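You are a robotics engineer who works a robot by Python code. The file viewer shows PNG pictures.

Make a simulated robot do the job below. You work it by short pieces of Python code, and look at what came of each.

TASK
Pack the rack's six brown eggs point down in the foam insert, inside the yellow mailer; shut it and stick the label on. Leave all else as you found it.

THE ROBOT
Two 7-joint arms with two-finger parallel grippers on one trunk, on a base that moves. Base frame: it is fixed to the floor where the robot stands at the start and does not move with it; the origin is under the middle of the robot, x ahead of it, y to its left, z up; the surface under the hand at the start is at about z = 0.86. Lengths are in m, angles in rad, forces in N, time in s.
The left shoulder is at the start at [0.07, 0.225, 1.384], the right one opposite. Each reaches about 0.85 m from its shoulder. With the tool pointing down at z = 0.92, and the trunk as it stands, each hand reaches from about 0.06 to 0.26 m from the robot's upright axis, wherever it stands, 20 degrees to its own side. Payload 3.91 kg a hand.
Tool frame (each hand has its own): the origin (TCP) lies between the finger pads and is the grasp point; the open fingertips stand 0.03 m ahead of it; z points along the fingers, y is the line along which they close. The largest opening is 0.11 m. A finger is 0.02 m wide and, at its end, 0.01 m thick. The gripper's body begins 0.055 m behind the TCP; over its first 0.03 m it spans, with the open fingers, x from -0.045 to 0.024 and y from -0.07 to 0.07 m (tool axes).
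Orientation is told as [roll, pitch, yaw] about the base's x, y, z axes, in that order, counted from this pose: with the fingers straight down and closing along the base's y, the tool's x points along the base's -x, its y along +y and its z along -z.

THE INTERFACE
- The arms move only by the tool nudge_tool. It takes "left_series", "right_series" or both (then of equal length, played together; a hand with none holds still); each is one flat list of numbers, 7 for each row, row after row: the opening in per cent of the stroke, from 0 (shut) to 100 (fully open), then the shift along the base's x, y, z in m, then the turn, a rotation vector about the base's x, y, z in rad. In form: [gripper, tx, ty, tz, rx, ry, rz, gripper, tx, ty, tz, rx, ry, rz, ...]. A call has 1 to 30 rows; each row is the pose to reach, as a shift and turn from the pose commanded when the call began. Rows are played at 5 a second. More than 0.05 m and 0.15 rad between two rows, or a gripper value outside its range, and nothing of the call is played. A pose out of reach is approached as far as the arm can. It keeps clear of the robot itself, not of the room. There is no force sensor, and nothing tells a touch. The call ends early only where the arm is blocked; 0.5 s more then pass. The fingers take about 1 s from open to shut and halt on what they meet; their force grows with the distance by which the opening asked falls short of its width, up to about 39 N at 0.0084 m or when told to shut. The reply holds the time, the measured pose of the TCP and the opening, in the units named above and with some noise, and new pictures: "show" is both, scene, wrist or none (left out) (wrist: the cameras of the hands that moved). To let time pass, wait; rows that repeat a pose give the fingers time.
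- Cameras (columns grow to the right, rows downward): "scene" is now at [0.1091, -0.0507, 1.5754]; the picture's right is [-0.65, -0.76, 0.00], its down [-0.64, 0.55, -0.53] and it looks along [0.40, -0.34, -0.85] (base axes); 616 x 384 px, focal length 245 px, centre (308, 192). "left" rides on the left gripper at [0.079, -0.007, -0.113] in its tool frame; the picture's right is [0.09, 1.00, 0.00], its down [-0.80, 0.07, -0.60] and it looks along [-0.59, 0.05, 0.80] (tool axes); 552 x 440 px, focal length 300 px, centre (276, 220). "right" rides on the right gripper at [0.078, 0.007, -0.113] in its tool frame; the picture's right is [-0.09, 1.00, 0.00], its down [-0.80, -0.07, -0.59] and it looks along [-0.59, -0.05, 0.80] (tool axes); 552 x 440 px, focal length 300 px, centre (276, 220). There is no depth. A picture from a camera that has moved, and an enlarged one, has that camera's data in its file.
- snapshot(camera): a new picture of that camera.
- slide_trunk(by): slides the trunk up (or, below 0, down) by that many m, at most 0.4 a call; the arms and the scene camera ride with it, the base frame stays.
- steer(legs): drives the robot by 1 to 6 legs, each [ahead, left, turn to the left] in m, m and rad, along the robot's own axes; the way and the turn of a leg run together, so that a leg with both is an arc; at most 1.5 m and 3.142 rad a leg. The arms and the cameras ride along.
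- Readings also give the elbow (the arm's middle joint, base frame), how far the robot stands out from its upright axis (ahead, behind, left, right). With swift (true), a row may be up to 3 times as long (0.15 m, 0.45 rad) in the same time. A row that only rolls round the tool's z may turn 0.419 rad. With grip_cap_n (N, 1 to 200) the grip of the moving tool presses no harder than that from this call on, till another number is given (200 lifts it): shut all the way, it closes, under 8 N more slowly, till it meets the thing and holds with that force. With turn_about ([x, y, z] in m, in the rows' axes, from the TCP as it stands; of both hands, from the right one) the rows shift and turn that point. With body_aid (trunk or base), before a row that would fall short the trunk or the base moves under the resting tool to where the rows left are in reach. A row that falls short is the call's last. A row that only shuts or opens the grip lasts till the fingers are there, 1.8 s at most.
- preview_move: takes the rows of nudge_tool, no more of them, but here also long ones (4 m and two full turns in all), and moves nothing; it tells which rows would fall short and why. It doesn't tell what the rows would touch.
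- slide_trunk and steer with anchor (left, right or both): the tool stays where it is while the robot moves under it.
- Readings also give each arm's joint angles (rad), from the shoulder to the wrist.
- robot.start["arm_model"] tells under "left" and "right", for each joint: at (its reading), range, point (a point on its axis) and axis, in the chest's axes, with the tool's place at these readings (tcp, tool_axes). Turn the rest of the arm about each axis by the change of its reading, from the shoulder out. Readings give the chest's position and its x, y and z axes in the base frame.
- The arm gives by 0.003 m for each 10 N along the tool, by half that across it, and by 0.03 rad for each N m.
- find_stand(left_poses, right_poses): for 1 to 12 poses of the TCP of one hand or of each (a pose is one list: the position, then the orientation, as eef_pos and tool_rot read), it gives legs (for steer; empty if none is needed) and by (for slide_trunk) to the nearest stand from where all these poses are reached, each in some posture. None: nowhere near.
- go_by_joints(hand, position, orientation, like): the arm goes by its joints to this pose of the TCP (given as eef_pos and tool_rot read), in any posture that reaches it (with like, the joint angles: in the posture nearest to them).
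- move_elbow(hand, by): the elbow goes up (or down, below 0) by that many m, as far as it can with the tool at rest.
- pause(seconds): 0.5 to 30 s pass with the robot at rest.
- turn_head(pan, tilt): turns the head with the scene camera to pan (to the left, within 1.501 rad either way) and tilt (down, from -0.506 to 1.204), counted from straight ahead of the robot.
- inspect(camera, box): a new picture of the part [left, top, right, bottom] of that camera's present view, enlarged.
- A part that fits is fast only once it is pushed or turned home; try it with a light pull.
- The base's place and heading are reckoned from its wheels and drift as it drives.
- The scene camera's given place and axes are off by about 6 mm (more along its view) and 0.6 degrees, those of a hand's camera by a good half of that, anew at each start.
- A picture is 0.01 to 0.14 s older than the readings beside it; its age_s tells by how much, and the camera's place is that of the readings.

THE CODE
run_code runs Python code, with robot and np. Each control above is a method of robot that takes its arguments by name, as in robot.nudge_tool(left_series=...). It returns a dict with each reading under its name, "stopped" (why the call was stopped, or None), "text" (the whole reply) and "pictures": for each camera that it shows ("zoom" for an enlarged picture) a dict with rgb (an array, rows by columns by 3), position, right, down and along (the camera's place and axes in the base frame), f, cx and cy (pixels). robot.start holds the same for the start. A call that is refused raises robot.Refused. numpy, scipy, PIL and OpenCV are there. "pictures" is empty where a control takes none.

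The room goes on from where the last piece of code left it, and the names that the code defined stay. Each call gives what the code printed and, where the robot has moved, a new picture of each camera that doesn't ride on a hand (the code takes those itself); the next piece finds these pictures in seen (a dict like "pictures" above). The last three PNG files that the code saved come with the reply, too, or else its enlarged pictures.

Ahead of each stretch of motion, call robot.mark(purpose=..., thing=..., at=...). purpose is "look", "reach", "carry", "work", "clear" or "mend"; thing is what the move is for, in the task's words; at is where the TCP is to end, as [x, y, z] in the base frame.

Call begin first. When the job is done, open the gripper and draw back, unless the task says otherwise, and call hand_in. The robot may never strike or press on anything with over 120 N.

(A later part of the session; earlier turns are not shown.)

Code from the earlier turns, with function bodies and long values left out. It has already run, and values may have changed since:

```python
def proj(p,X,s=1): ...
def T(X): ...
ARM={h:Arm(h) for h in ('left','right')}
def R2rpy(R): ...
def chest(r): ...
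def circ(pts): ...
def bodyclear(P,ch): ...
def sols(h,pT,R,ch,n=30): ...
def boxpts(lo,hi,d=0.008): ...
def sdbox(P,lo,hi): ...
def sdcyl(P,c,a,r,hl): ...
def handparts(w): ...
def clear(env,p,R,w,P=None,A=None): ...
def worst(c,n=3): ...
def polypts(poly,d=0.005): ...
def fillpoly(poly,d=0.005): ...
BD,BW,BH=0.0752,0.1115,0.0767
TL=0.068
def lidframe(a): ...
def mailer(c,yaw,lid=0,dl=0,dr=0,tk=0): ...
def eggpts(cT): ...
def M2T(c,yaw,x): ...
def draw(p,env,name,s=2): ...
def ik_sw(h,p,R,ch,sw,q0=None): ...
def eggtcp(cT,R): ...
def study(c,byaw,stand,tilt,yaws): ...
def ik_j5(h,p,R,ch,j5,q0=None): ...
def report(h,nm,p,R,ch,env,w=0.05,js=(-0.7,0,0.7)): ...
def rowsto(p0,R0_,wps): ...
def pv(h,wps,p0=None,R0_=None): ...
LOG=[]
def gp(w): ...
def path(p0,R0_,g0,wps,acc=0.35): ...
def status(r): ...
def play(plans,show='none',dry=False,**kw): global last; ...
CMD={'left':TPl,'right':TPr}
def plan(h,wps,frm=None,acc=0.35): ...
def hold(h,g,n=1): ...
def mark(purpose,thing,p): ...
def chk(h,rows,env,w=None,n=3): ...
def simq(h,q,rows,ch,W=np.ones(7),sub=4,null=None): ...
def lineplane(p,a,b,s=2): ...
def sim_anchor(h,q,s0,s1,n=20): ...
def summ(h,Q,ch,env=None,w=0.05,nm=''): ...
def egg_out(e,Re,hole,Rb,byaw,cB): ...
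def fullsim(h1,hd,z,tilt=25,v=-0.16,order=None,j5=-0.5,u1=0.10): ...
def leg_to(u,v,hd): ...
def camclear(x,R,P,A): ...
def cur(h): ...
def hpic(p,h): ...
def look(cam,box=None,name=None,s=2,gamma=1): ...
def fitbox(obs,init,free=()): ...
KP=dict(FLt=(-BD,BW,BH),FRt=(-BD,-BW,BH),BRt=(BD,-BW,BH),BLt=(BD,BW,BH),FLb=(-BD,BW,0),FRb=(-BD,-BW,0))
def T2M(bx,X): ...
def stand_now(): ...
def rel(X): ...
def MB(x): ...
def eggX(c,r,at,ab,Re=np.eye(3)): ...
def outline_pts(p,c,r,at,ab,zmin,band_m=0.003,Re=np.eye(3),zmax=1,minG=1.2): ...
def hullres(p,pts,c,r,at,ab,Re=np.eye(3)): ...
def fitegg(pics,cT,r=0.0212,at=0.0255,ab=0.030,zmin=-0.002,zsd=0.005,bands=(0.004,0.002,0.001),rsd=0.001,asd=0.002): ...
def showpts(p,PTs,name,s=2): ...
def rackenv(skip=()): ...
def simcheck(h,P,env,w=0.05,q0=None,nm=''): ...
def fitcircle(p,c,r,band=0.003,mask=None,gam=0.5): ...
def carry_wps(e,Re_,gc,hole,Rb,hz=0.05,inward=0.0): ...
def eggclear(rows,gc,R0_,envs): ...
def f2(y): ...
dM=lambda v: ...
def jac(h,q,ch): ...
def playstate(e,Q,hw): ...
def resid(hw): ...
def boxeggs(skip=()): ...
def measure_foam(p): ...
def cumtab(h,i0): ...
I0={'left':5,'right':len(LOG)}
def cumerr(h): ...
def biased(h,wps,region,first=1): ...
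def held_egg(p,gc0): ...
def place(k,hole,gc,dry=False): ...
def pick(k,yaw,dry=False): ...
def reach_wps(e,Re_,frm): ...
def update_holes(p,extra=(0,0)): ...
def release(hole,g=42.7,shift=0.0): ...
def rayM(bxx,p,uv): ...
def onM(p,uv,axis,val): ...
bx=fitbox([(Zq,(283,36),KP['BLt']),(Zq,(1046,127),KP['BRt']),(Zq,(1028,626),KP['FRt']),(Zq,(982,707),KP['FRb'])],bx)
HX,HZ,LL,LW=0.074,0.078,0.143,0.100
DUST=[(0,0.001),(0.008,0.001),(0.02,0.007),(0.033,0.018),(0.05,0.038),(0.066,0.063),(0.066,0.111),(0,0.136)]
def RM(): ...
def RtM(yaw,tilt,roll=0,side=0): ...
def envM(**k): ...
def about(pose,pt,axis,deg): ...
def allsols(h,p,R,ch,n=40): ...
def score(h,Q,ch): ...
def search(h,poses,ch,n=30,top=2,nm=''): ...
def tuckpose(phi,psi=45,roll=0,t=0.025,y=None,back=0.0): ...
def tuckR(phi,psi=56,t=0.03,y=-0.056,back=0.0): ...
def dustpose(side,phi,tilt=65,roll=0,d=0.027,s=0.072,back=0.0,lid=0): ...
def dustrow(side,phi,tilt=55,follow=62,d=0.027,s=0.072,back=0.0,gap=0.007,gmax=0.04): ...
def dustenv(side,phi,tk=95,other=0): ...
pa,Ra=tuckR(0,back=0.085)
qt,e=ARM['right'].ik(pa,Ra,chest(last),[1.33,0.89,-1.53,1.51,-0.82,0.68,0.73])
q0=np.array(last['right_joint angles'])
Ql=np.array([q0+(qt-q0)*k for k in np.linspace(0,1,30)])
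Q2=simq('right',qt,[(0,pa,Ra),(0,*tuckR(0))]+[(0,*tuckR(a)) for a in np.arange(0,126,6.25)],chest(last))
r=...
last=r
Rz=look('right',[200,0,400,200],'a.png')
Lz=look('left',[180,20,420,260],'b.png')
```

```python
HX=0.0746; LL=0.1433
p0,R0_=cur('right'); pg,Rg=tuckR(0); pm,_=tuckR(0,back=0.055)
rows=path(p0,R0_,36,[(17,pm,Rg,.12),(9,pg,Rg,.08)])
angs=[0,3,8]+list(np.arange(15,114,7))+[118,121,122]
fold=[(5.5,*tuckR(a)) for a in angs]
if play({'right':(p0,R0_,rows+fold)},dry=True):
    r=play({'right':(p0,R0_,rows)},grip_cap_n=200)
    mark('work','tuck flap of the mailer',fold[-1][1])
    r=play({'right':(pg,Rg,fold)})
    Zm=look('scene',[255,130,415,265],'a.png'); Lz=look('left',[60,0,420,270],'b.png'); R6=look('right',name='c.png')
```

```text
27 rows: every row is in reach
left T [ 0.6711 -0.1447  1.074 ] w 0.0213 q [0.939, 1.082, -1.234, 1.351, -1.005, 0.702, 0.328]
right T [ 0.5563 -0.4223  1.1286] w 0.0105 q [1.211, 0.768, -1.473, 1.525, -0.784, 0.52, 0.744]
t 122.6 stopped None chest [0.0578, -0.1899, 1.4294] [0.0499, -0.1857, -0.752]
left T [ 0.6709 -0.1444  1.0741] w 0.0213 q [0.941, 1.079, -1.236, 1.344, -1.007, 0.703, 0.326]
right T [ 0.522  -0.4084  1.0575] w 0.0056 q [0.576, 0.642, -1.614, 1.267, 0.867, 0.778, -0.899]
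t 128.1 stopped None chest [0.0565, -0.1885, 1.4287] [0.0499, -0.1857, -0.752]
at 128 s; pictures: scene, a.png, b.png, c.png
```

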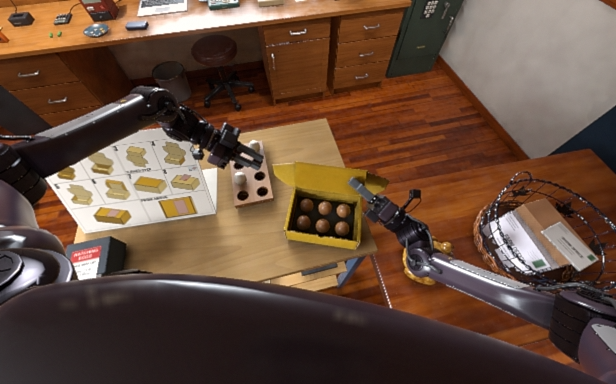

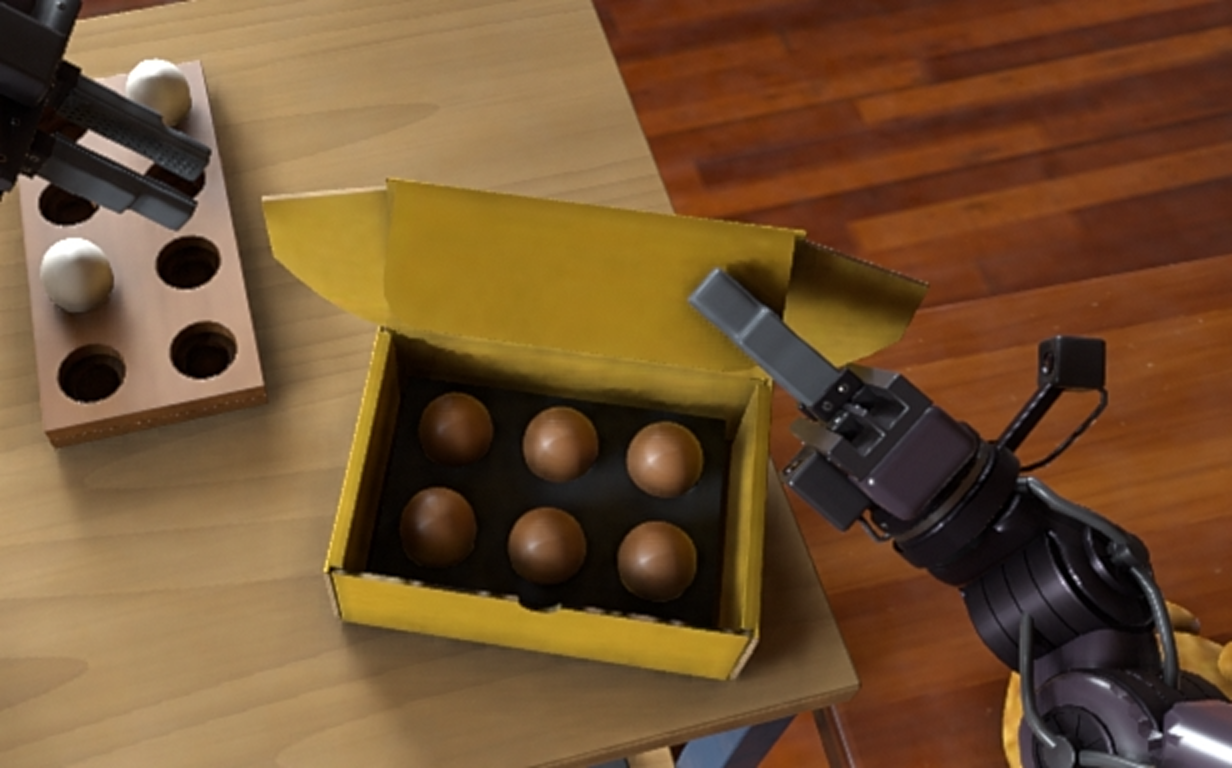

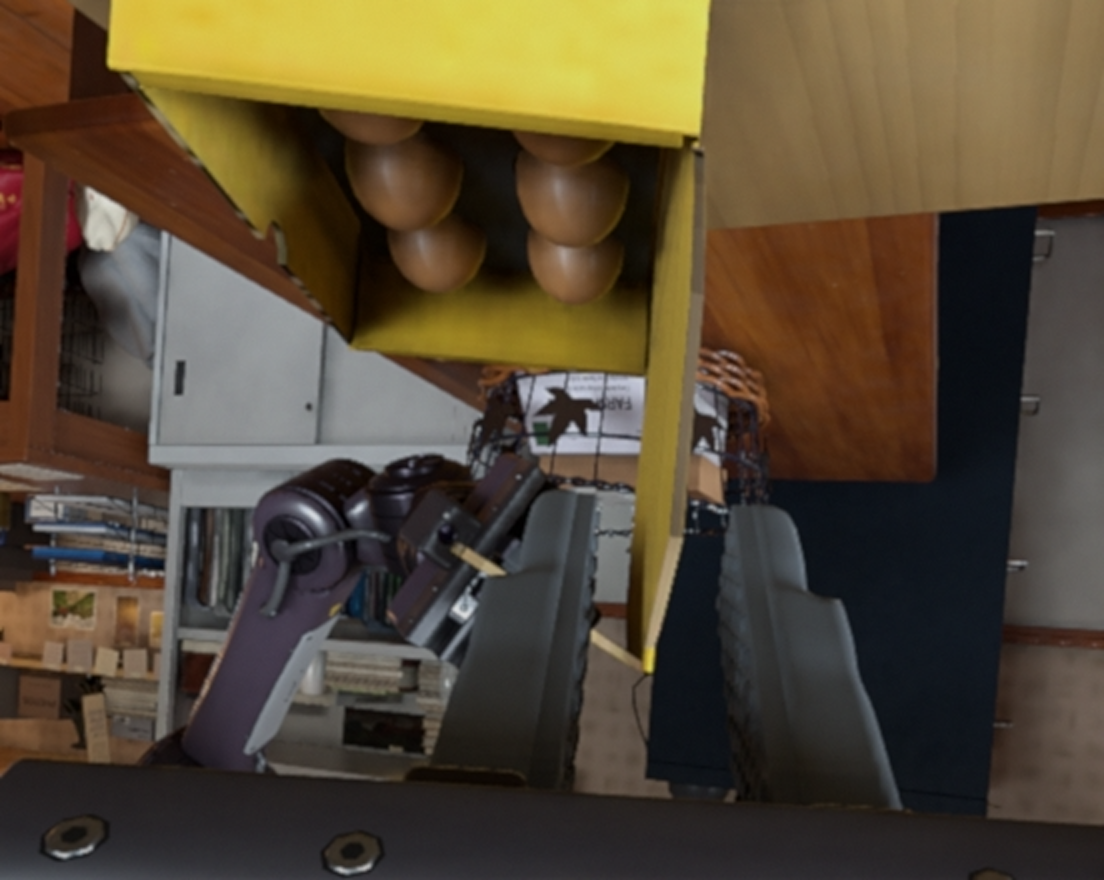

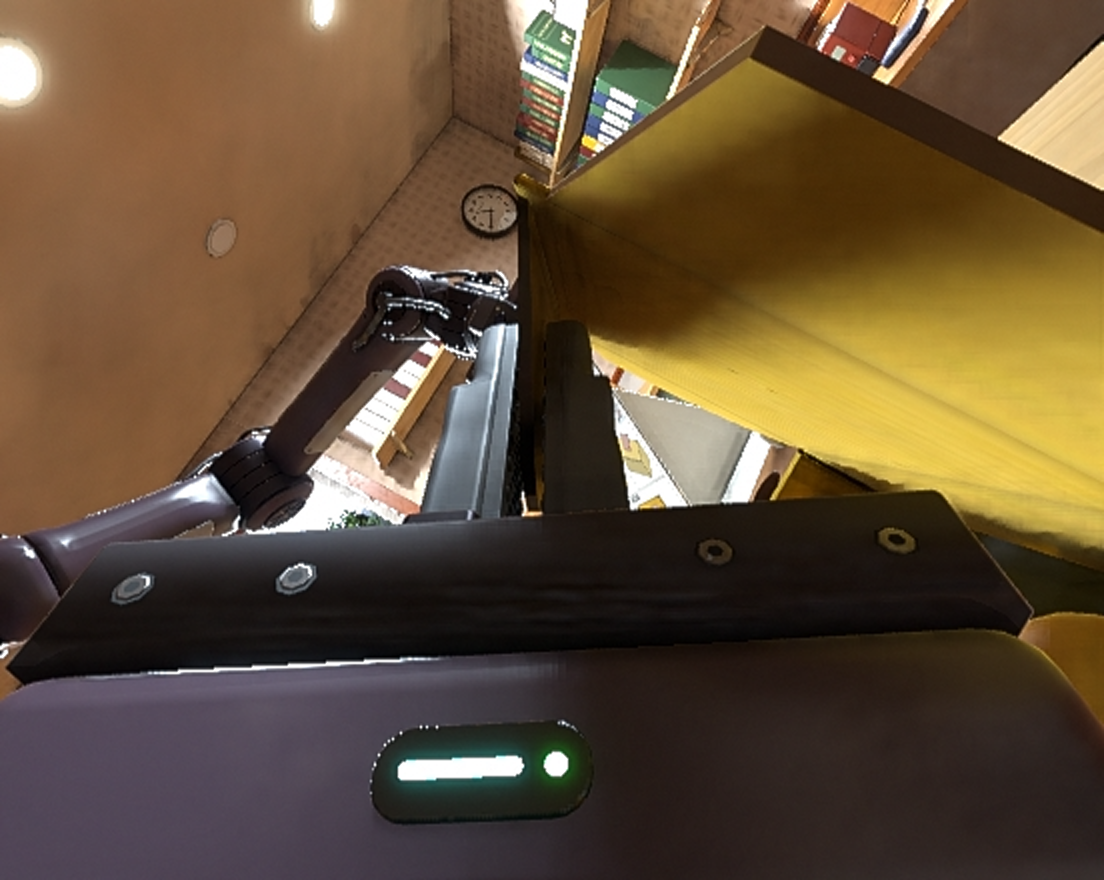

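```python
p0,R0_=CMD['right']; gR,pR,RR=dustrow(-1,0,55,back=0.08)
wps=[(18,*tuckR(112,back=0.004),.12),(28,*tuckR(100,back=0.02),.15),(28,*tuckR(88,back=0.075),.2),(22,*[a+b for a,b in zip(tuckR(40,back=0.10),(dM([0,-0.04,-0.075]),0))],.2),(20,pR,RR,.15)]
P=plan('right',wps,frm=(p0,R0_))
for tk in (70,95,115):
    E=envM(tk=tk); chk('right',P[2][3:],E,n=3)
E=envM(tk=95); E.pop('tuck'); Q=simcheck('right',P,E,0.025)
Q2=simq('right',Q[-1],[(0,pR,RR)]+[dustrow(-1,a,55) for a in np.arange(0,131,6.5)],chest(last)); print(score('right',Q2,chest(last)))
print(np.round([T2M(bx,r_[1]) for r_ in P[2]],3)); play({'right':P},dry=True)
```

```text
[('tuck/tip-', -0.0032, 1), ('tuck/fin-', 0.0002, 0), ('lid/tip+', 0.021, 0)]
[('tuck/fin-', 0.0033, 0), ('tuck/tip-', 0.0038, 0), ('tuck/tip+', 0.016, 2)]
[('tuck/tip+', -0.0015, 1), ('tuck/fin+', 0.0031, 0), ('tuck/tip-', 0.0187, 0)]
         j5 0.62 j2min 0.67 body 0.174 dq 0.14 sw 99 q [ 1.24  0.89 -1.64  1.29 -0.81  0.78  0.47][('lid/tip+', 0.0119), ('lid/fin+', 0.0203)]
   cam self 0.099 rows 21
(np.float64(0.49472948530935223), 'j4 0.49 body 0.084 cam 0.042 dq 0.14 sw 96->70')
[[ 0.034 -0.081  0.198]
 [ 0.031 -0.083  0.201]
 [ 0.028 -0.085  0.204]
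 [ 0.023 -0.09   0.208]
 [ 0.016 -0.099  0.212]
 [-0.006 -0.126  0.221]
 [-0.012 -0.148  0.224]
 [-0.008 -0.16   0.225]
 [-0.004 -0.17   0.225]
 [-0.001 -0.18   0.225]
 [ 0.003 -0.188  0.225]
 [ 0.006 -0.196  0.225]
 [ 0.008 -0.203  0.225]
 [ 0.012 -0.208  0.225]
 [ 0.018 -0.212  0.224]
 [ 0.027 -0.215  0.222]
 [ 0.037 -0.216  0.22 ]
 [ 0.048 -0.217  0.218]
 [ 0.061 -0.217  0.216]
 [ 0.07  -0.217  0.214]
 [ 0.075 -0.217  0.213]]
21 rows: every row is in reach
at 128 s; pictures: scene
```

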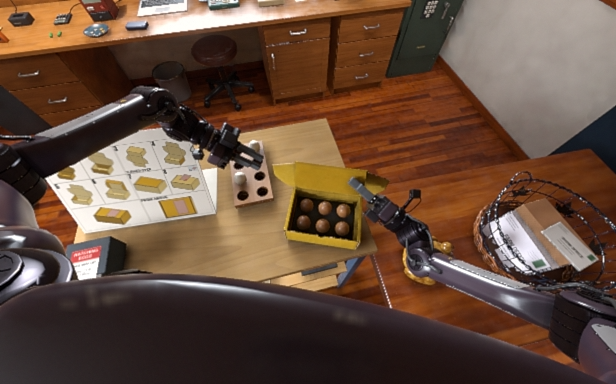

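```python
mark('clear','tuck flap of the mailer',p0)
r=play({'right':(p0,R0_,[(20,p0,R0_)])})
Lz0=look('left',[60,0,420,270],'c.png')
mark('reach','right side flap of the mailer',pR)
wps[0]=(24,*wps[0][1:])
P=plan('right',wps,frm=(p0,R0_)); r=play({'right':P})
Lz=look('left',[150,120,370,270],'a.png'); R7=look('right',name='b.png')
```

```text
left T [ 0.671  -0.1446  1.074 ] w 0.0213 q [0.941, 1.079, -1.236, 1.344, -1.007, 0.703, 0.326]
right T [ 0.5221 -0.4076  1.0568] w 0.0228 q [0.574, 0.642, -1.614, 1.267, 0.867, 0.777, -0.901]
t 129.2 stopped None chest [0.0568, -0.1887, 1.4287] [0.0499, -0.1857, -0.752]
left T [ 0.6704 -0.1439  1.0744] w 0.0213 q [0.937, 1.082, -1.234, 1.351, -1.004, 0.702, 0.328]
right T [ 0.5081 -0.5513  1.0747] w 0.0228 q [1.23, 0.887, -1.625, 1.288, -0.831, 0.778, 0.449]
t 133.9 stopped None chest [0.0571, -0.1906, 1.4296] [0.0499, -0.1857, -0.752]
at 134 s; pictures: scene, c.png, a.png, b.png
```

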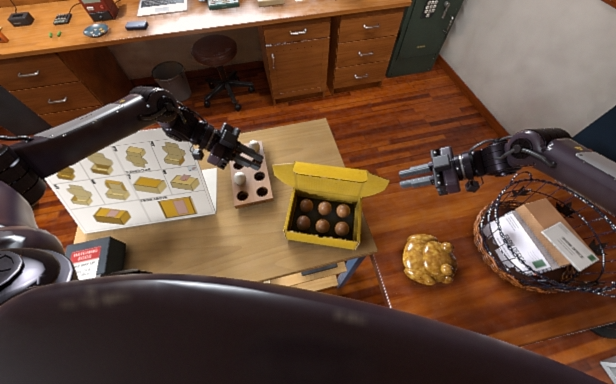

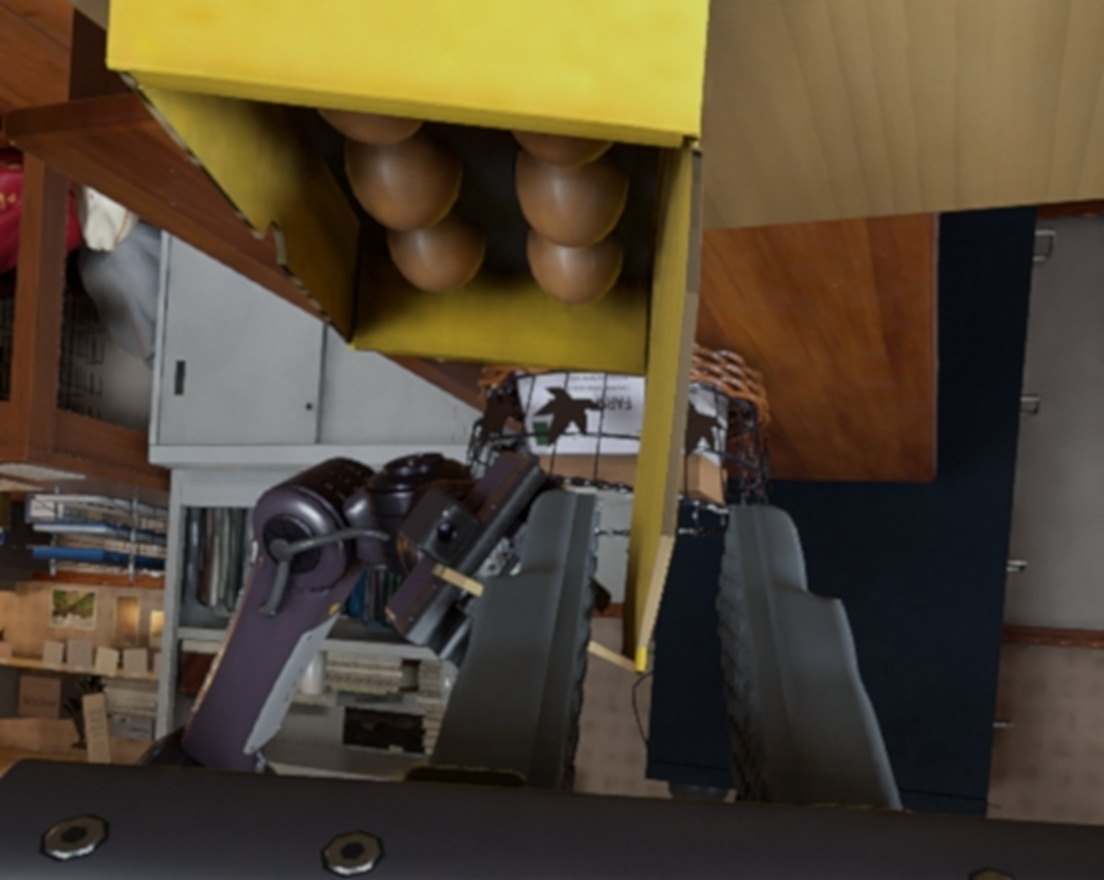

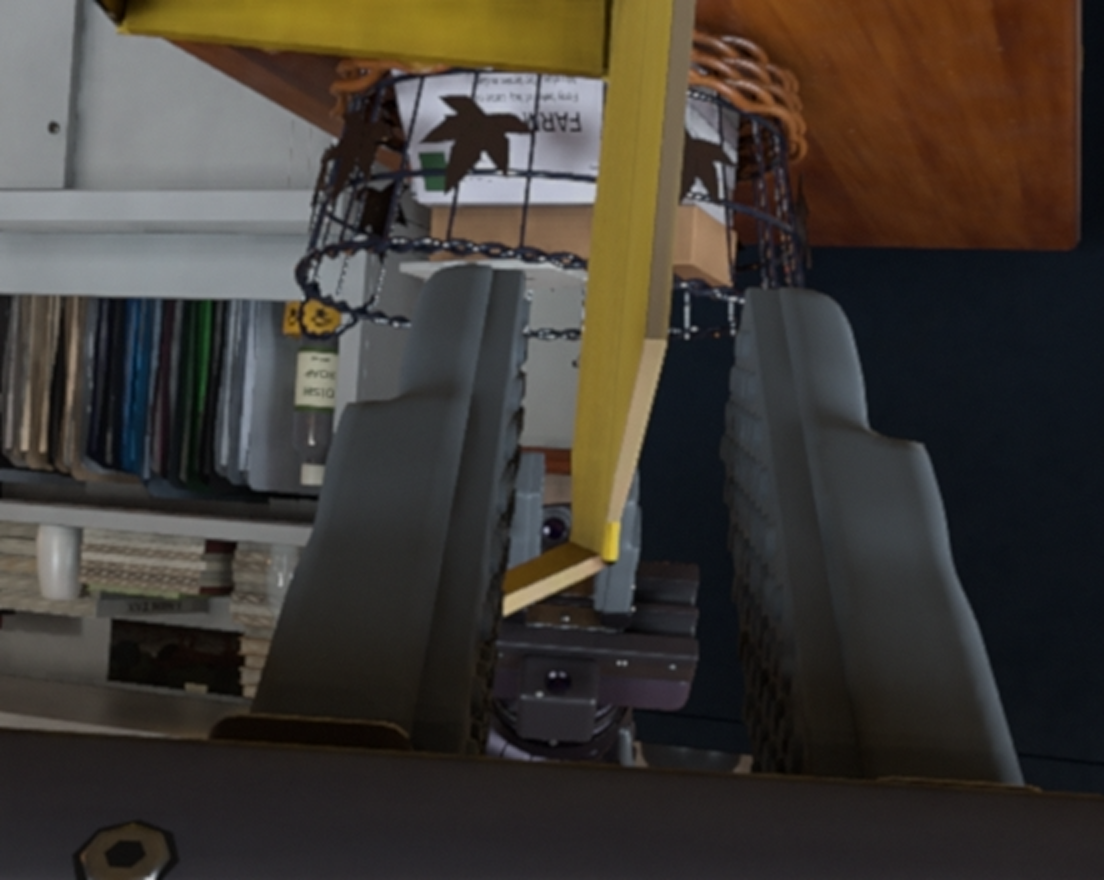

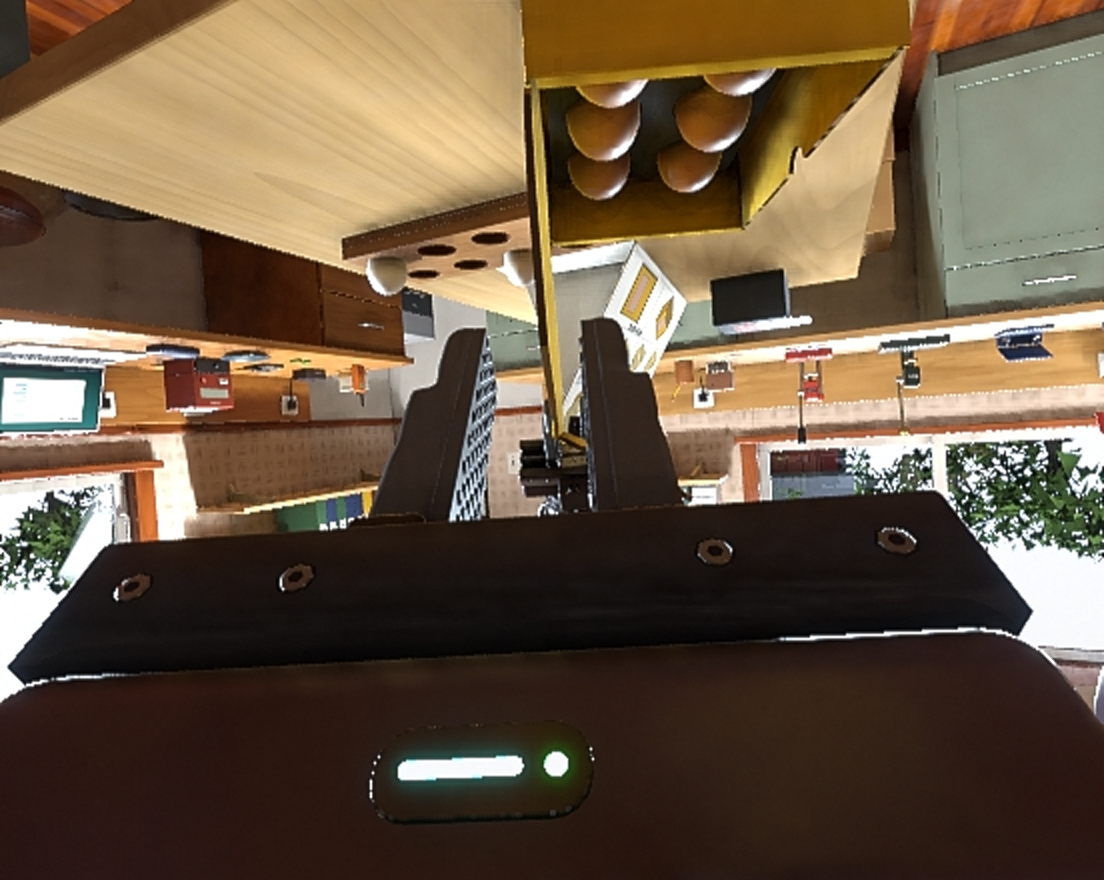

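```python
import inspect as _ins
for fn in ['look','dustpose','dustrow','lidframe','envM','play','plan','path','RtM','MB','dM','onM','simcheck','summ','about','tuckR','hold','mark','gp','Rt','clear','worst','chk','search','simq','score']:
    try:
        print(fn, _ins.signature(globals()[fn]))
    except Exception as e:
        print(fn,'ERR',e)
S=look('scene',name='S')
L=look('left',name='L')
Rr=look('right',name='Rr')
print(DUST)
```

```text
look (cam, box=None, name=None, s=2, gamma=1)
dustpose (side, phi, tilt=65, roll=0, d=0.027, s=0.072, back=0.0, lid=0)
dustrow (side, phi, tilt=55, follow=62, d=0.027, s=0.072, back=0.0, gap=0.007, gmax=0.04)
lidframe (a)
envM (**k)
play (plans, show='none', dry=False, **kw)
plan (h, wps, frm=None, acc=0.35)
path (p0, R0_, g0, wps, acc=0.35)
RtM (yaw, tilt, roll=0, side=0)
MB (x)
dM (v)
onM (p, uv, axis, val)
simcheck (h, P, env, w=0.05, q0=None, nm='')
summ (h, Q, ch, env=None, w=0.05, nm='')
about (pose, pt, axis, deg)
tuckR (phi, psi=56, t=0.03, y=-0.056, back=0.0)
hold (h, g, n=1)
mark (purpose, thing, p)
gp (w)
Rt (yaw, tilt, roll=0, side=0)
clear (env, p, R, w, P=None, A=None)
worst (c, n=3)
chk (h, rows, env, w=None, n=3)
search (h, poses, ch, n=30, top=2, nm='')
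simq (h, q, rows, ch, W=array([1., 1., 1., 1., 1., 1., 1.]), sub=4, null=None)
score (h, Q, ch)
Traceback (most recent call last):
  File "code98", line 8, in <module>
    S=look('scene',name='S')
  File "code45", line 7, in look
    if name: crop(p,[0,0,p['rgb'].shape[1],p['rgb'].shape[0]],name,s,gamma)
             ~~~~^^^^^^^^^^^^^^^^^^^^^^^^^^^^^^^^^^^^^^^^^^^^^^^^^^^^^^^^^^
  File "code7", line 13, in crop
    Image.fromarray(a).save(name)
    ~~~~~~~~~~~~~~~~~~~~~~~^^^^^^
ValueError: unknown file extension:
at 134 s; pictures: none, as the robot has not moved
```

```python
S=look('scene',name='S.png')
L=look('left',name='L.png')
Rr=look('right',name='Rr.png')
print(DUST)
print(cur('left'),cur('right'))
```

```text
[(0, 0.001), (0.008, 0.001), (0.02, 0.007), (0.033, 0.018), (0.05, 0.038), (0.066, 0.063), (0.066, 0.111), (0, 0.136)]
(array([ 0.5943, -0.3419,  1.0744]), array([[ 0.3607,  0.7738, -0.5207],
       [ 0.4459, -0.6334, -0.6325],
       [-0.8192, -0.004 , -0.5735]])) (array([ 0.3153, -0.6802,  1.0747]), array([[-0.363 , -0.7728,  0.5206],
       [-0.4472,  0.6346,  0.6303],
       [-0.8175, -0.004 , -0.576 ]]))
at 134 s; pictures: S.png, L.png, Rr.png
```

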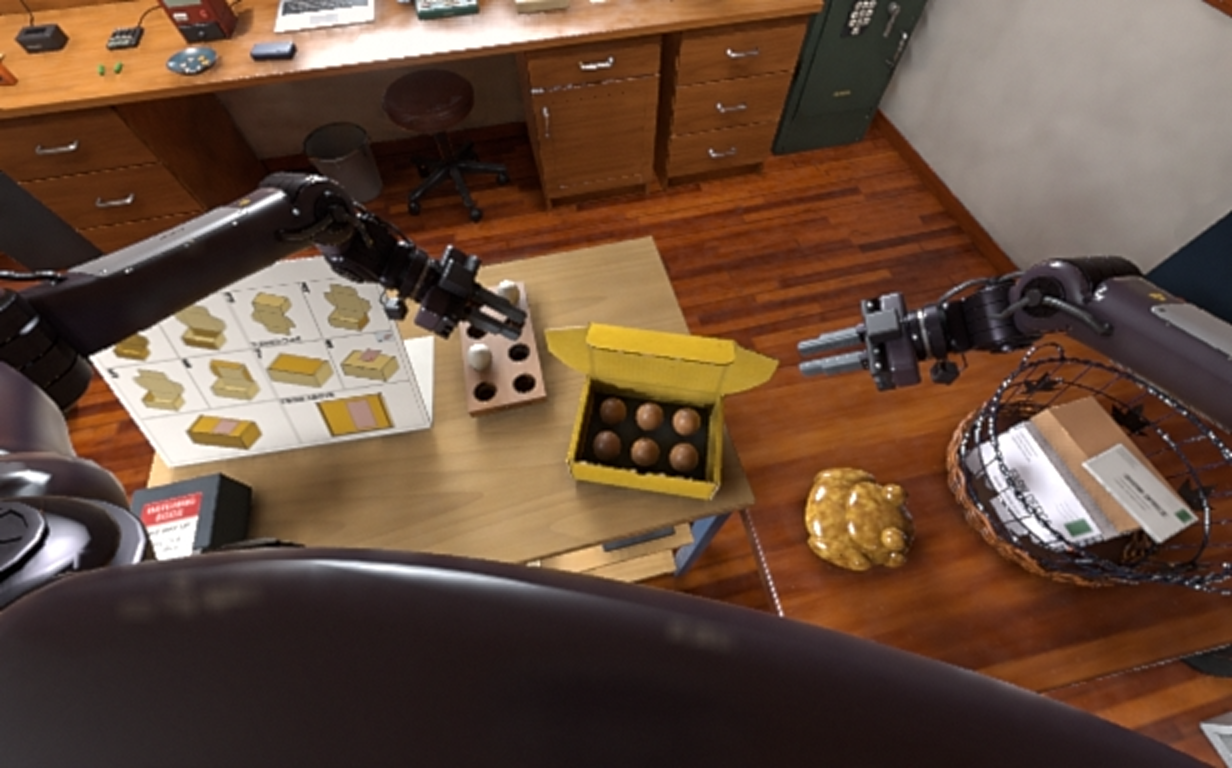

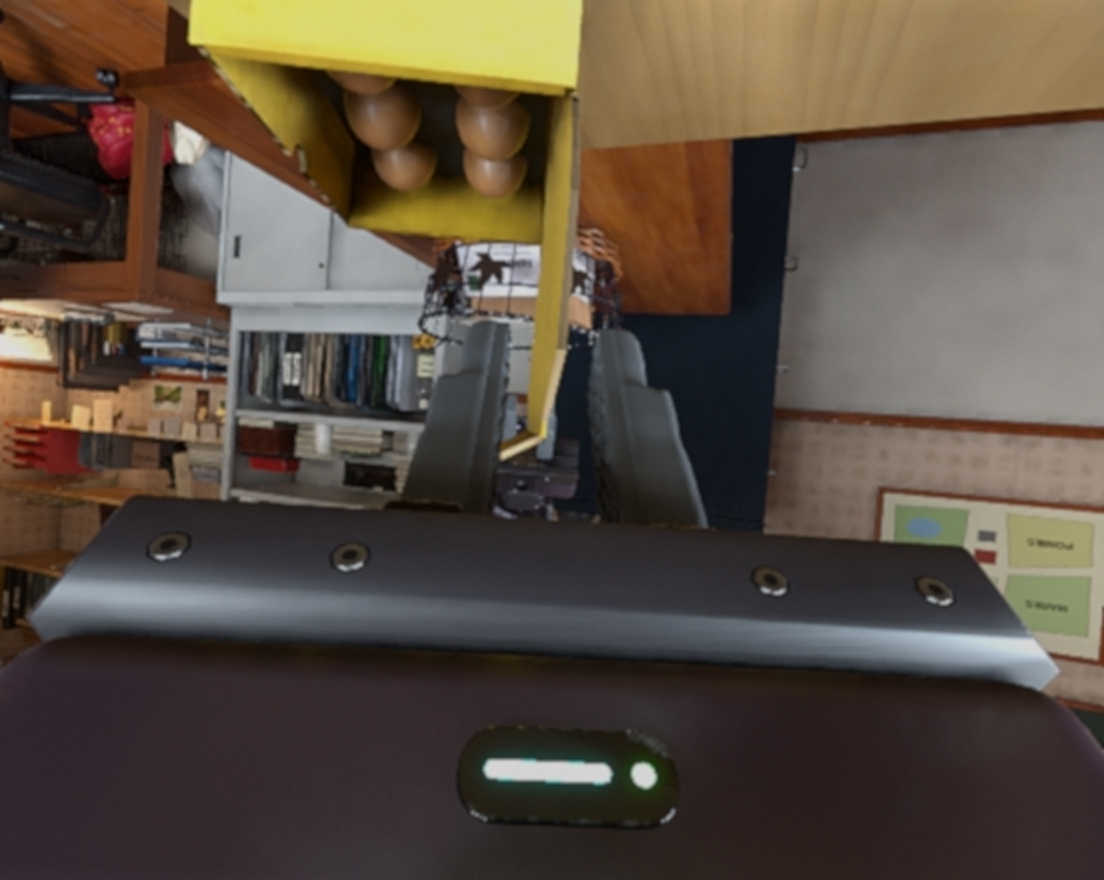

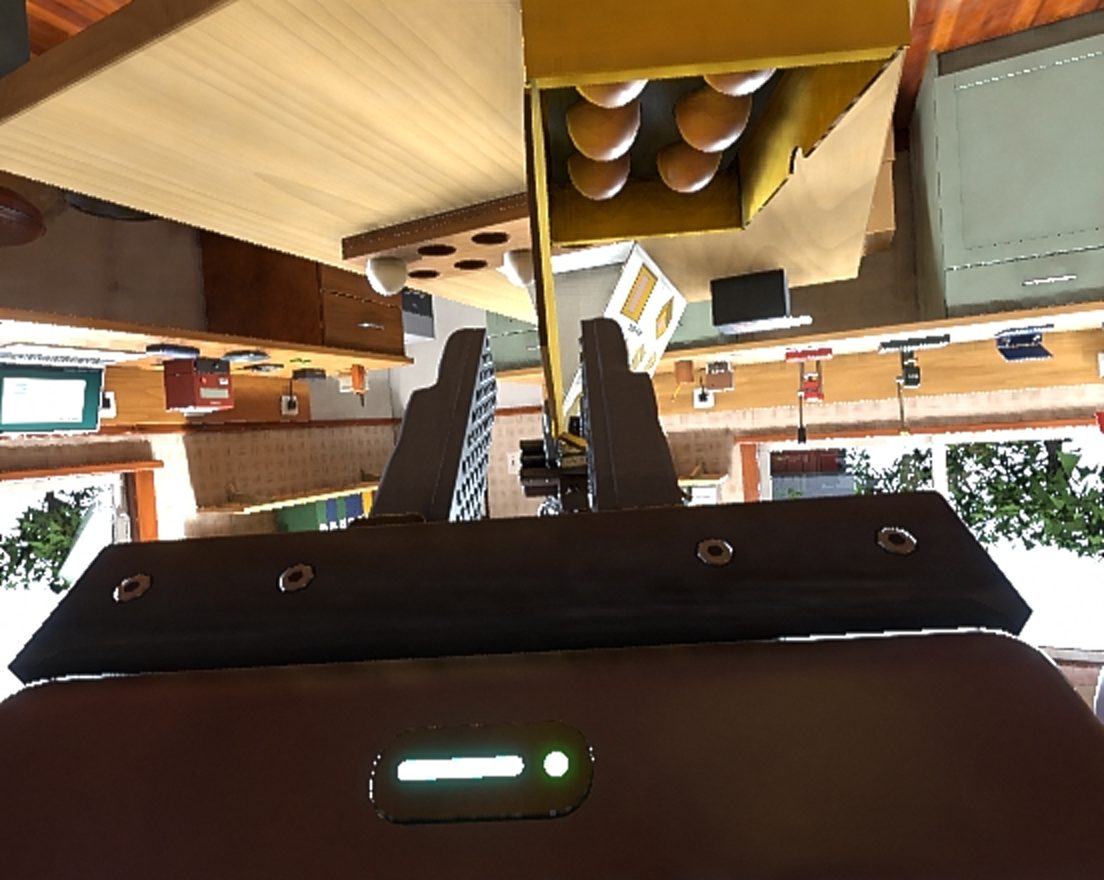

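```python
Zc=look('scene',[40,120,230,240],'Zc.png')
```

```text
at 134 s; pictures: Zc.png
```

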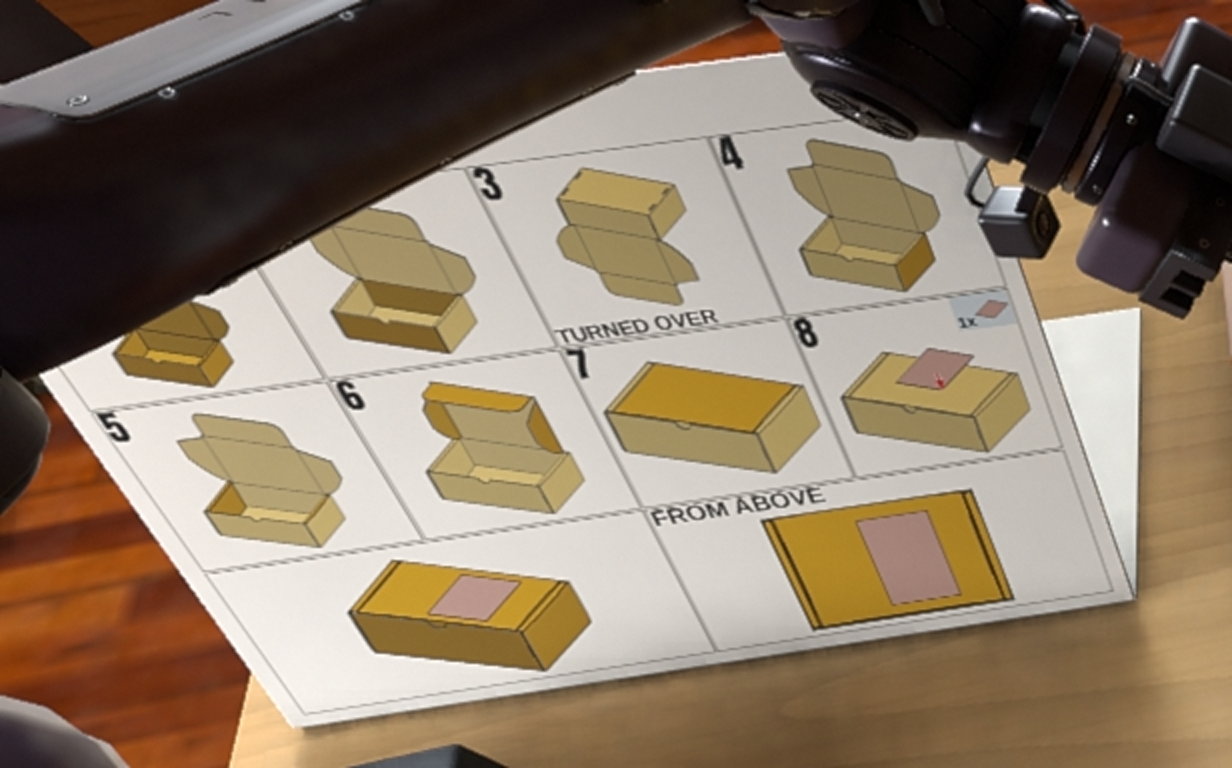

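```python
Lz=look('left',[215,150,325,250],'Lz.png')
Rz2=look('right',[225,150,335,250],'Rz2.png',gamma=0.7)
Sz=look('scene',[260,145,400,255],'Sz.png')
```

```text
at 134 s; pictures: Lz.png, Rz2.png, Sz.png
```

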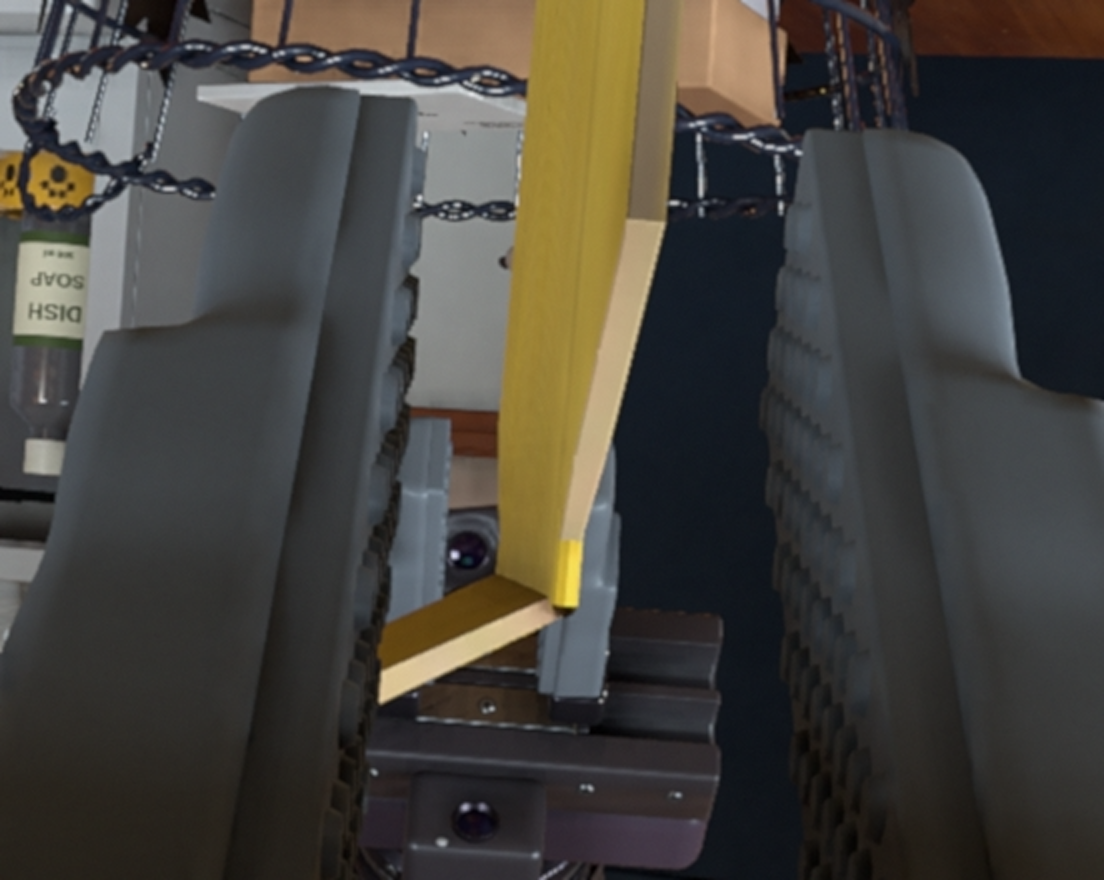

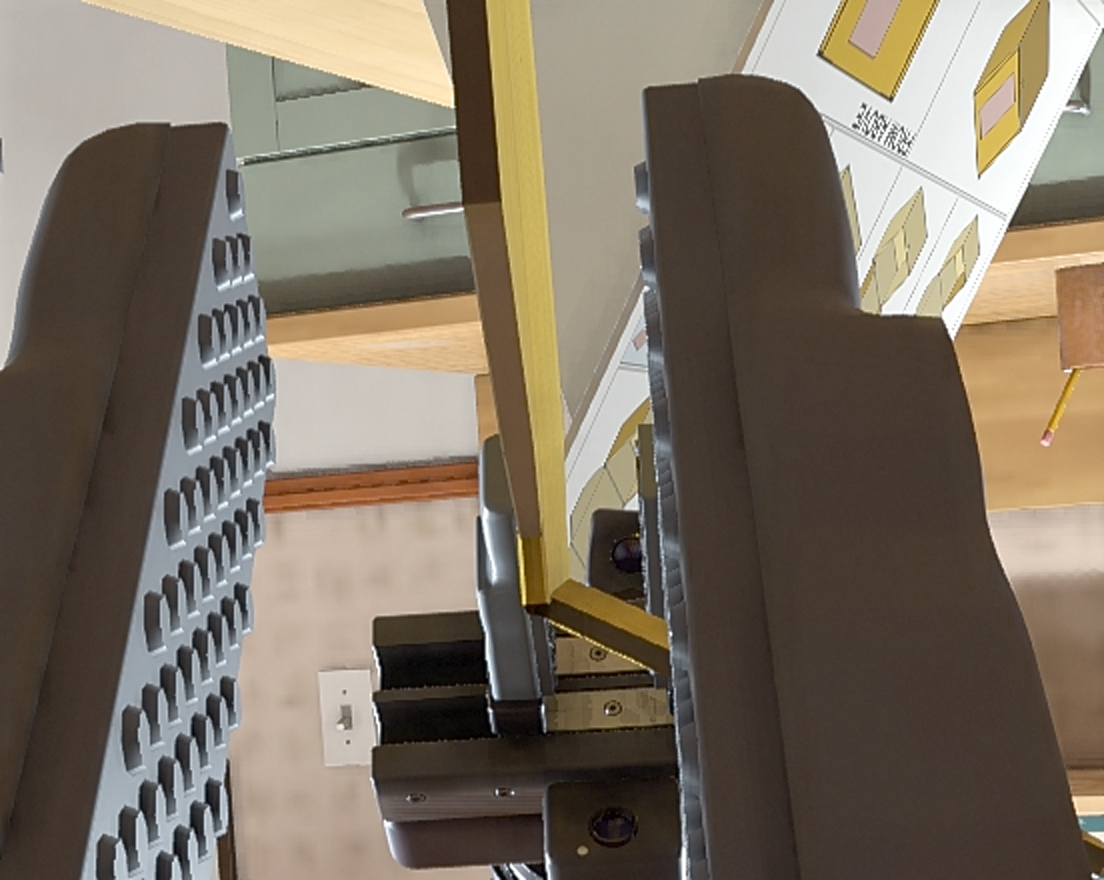

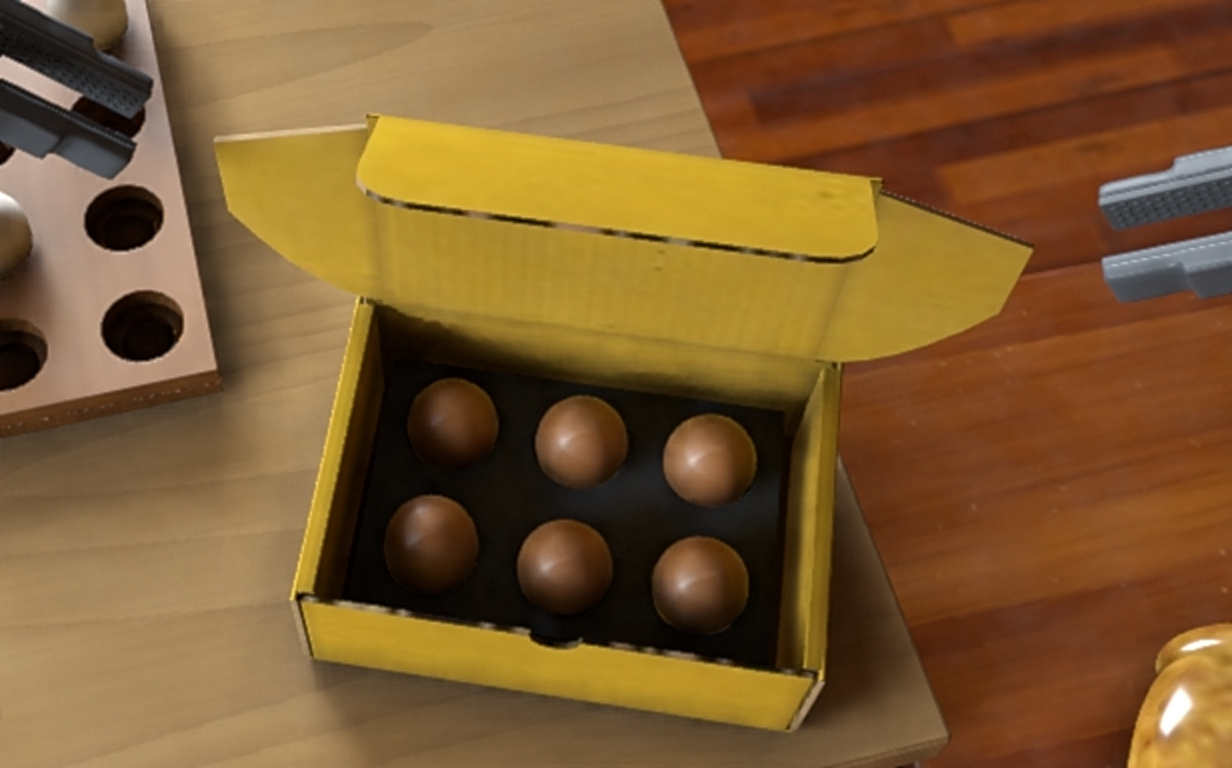

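```python
np.set_printoptions(precision=4,suppress=True)
for p,y,uv0,uv1 in ((Lz,0.0955,(558,607),(380,692)),(Rz2,-0.0955,(548,607),(668,668))):
    a=onM(p,uv0,1,y); b=onM(p,uv1,1,y); d=b-a
    print(a,b,'angle from vertical',np.degrees(np.arctan2(-d[0],d[2])))
# dust corners
print('L dust low corner',onM(Lz,(647,221),1,0.166),'top hinge',onM(Lz,(571,541),1,0.100),'lid top',onM(Lz,(565,606),1,0.1))
print('R dust low corner',onM(Rz2,(480,203),1,-0.166),'top hinge',onM(Rz2,(528,537),1,-0.100),'lid top',onM(Rz2,(535,604),1,-0.1))
# scene: tuck tip edge
for uv in ((378,201),(610,232),(850,262)):
    o,d=rayM(bx,Sz,uv)
    for ang in (55,60,65,70):
        z=HZ+LL+TL*np.cos(np.radians(ang)); X=o+d*(z-o[2])/d[2]; print(ang,np.round(X,4),HX-TL*np.sin(np.radians(ang)),end=' | ')
    print()
print([ (l[1].keys(), l[2]['time'] if 'time' in l[2] else None) for l in LOG[-6:]])
print(last.keys())
```

```text
[0.0771 0.0955 0.2206] [0.0602 0.0955 0.2303] angle from vertical 60.29186991679743
[ 0.0735 -0.0955  0.2213] [ 0.0621 -0.0955  0.2281] angle from vertical 59.12582158261512
L dust low corner [0.0793 0.166  0.1907] top hinge [0.0777 0.1    0.214 ] lid top [0.0776 0.1    0.2203]
R dust low corner [ 0.0733 -0.166   0.1908] top hinge [ 0.0747 -0.1     0.2143] lid top [ 0.0745 -0.1     0.2208]
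55 [0.0125 0.0822 0.2603] 0.018897660988348552 | 60 [0.0159 0.0829 0.2553] 0.015710272542658173 | 65 [0.0193 0.0838 0.25  ] 0.0129710704815078 | 70 [0.023  0.0846 0.2446] 0.010700901786558234 | 
55 [0.0105 0.     0.2603] 0.018897660988348552 | 60 [ 0.0138 -0.      0.2553] 0.015710272542658173 | 65 [ 0.0172 -0.0001  0.25  ] 0.0129710704815078 | 70 [ 0.0208 -0.0001  0.2446] 0.010700901786558234 | 
55 [ 0.0092 -0.083   0.2603] 0.018897660988348552 | 60 [ 0.0125 -0.0839  0.2553] 0.015710272542658173 | 65 [ 0.016  -0.0848  0.25  ] 0.0129710704815078 | 70 [ 0.0196 -0.0858  0.2446] 0.010700901786558234 | 
[(dict_keys(['left']), None), (dict_keys(['left']), None), (dict_keys(['right']), None), (dict_keys(['right']), None), (dict_keys(['right']), None), (dict_keys(['right']), None)]
dict_keys(['stopped', 'text', 't', 'left_eef_pos', 'left_tool_rot', 'left_gripper_width', 'left_joint angles', 'left_elbow', 'right_eef_pos', 'right_tool_rot', 'right_gripper_width', 'right_joint angles', 'right_elbow', "right joints allow a turn about the tool's z of", 'trunk travel left (down, up)', 'robot x, y, heading', 'stands out', 'chest position', 'chest axes', 'head pan, tilt', 'pictures'])
at 134 s; pictures: none, as the robot has not moved
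```

```python
print(KP)
def ov(p,name,E=None,s=2,pts=None,gamma=1):
    import cv2
    from PIL import Image
    a=p['rgb'].astype(float)/255; a=(a**gamma*255).astype(np.uint8)
    a=cv2.resize(a,None,fx=s,fy=s,interpolation=cv2.INTER_CUBIC)
    for poly,col in E:
        X=np.array([MB(x) for x in poly]); 
        for i in range(len(X)-1):
            seg=np.linspace(X[i],X[i+1],12)
            for x in seg:
                if (x-p['position'])@p['along']>0.02:
                    uv=proj(p,x,s); cv2.circle(a,(int(round(uv[0])),int(round(uv[1]))),1,col,-1)
    Image.fromarray(a).save(name)
def wire(lid=0,dl=0,dr=0,tk=60):
    o,e,n=lidframe(lid); Y=np.array([0,1.,0]); d=np.radians; E=[]
    E.append(([(-BD,BW,BH),(BD,BW,BH),(BD,-BW,BH),(-BD,-BW,BH),(-BD,BW,BH)],(255,0,0)))
    E.append(([(-BD,BW,0),(BD,BW,0),(BD,-BW,0),(-BD,-BW,0),(-BD,BW,0)],(255,0,255)))
    E.append(([o+LW*Y,o+LW*Y+LL*e,o-LW*Y+LL*e,o-LW*Y],(0,0,255)))
    for sd,ph in ((1,dl),(-1,dr)):
        E.append(([o+sd*LW*Y+dd*(sd*Y*np.cos(d(ph))+n*np.sin(d(ph)))+ss*e for dd,ss in DUST],(0,255,255)))
    t=e*np.cos(d(tk))+n*np.sin(d(tk)); c=o+LL*e
    E.append(([c+.0955*Y,c+.0955*Y+TL*t,c-.0955*Y+TL*t,c-.0955*Y],(0,255,0)))
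    return E
ov(Sz,'o1.png',wire()); ov(L,'o2.png',wire()); ov(Rr,'o3.png',wire(),gamma=0.7)
```

```text
{'FLt': (-0.0752, 0.1115, 0.0767), 'FRt': (-0.0752, -0.1115, 0.0767), 'BRt': (0.0752, -0.1115, 0.0767), 'BLt': (0.0752, 0.1115, 0.0767), 'FLb': (-0.0752, 0.1115, 0), 'FRb': (-0.0752, -0.1115, 0)}
at 134 s; pictures: o1.png, o2.png, o3.png
```

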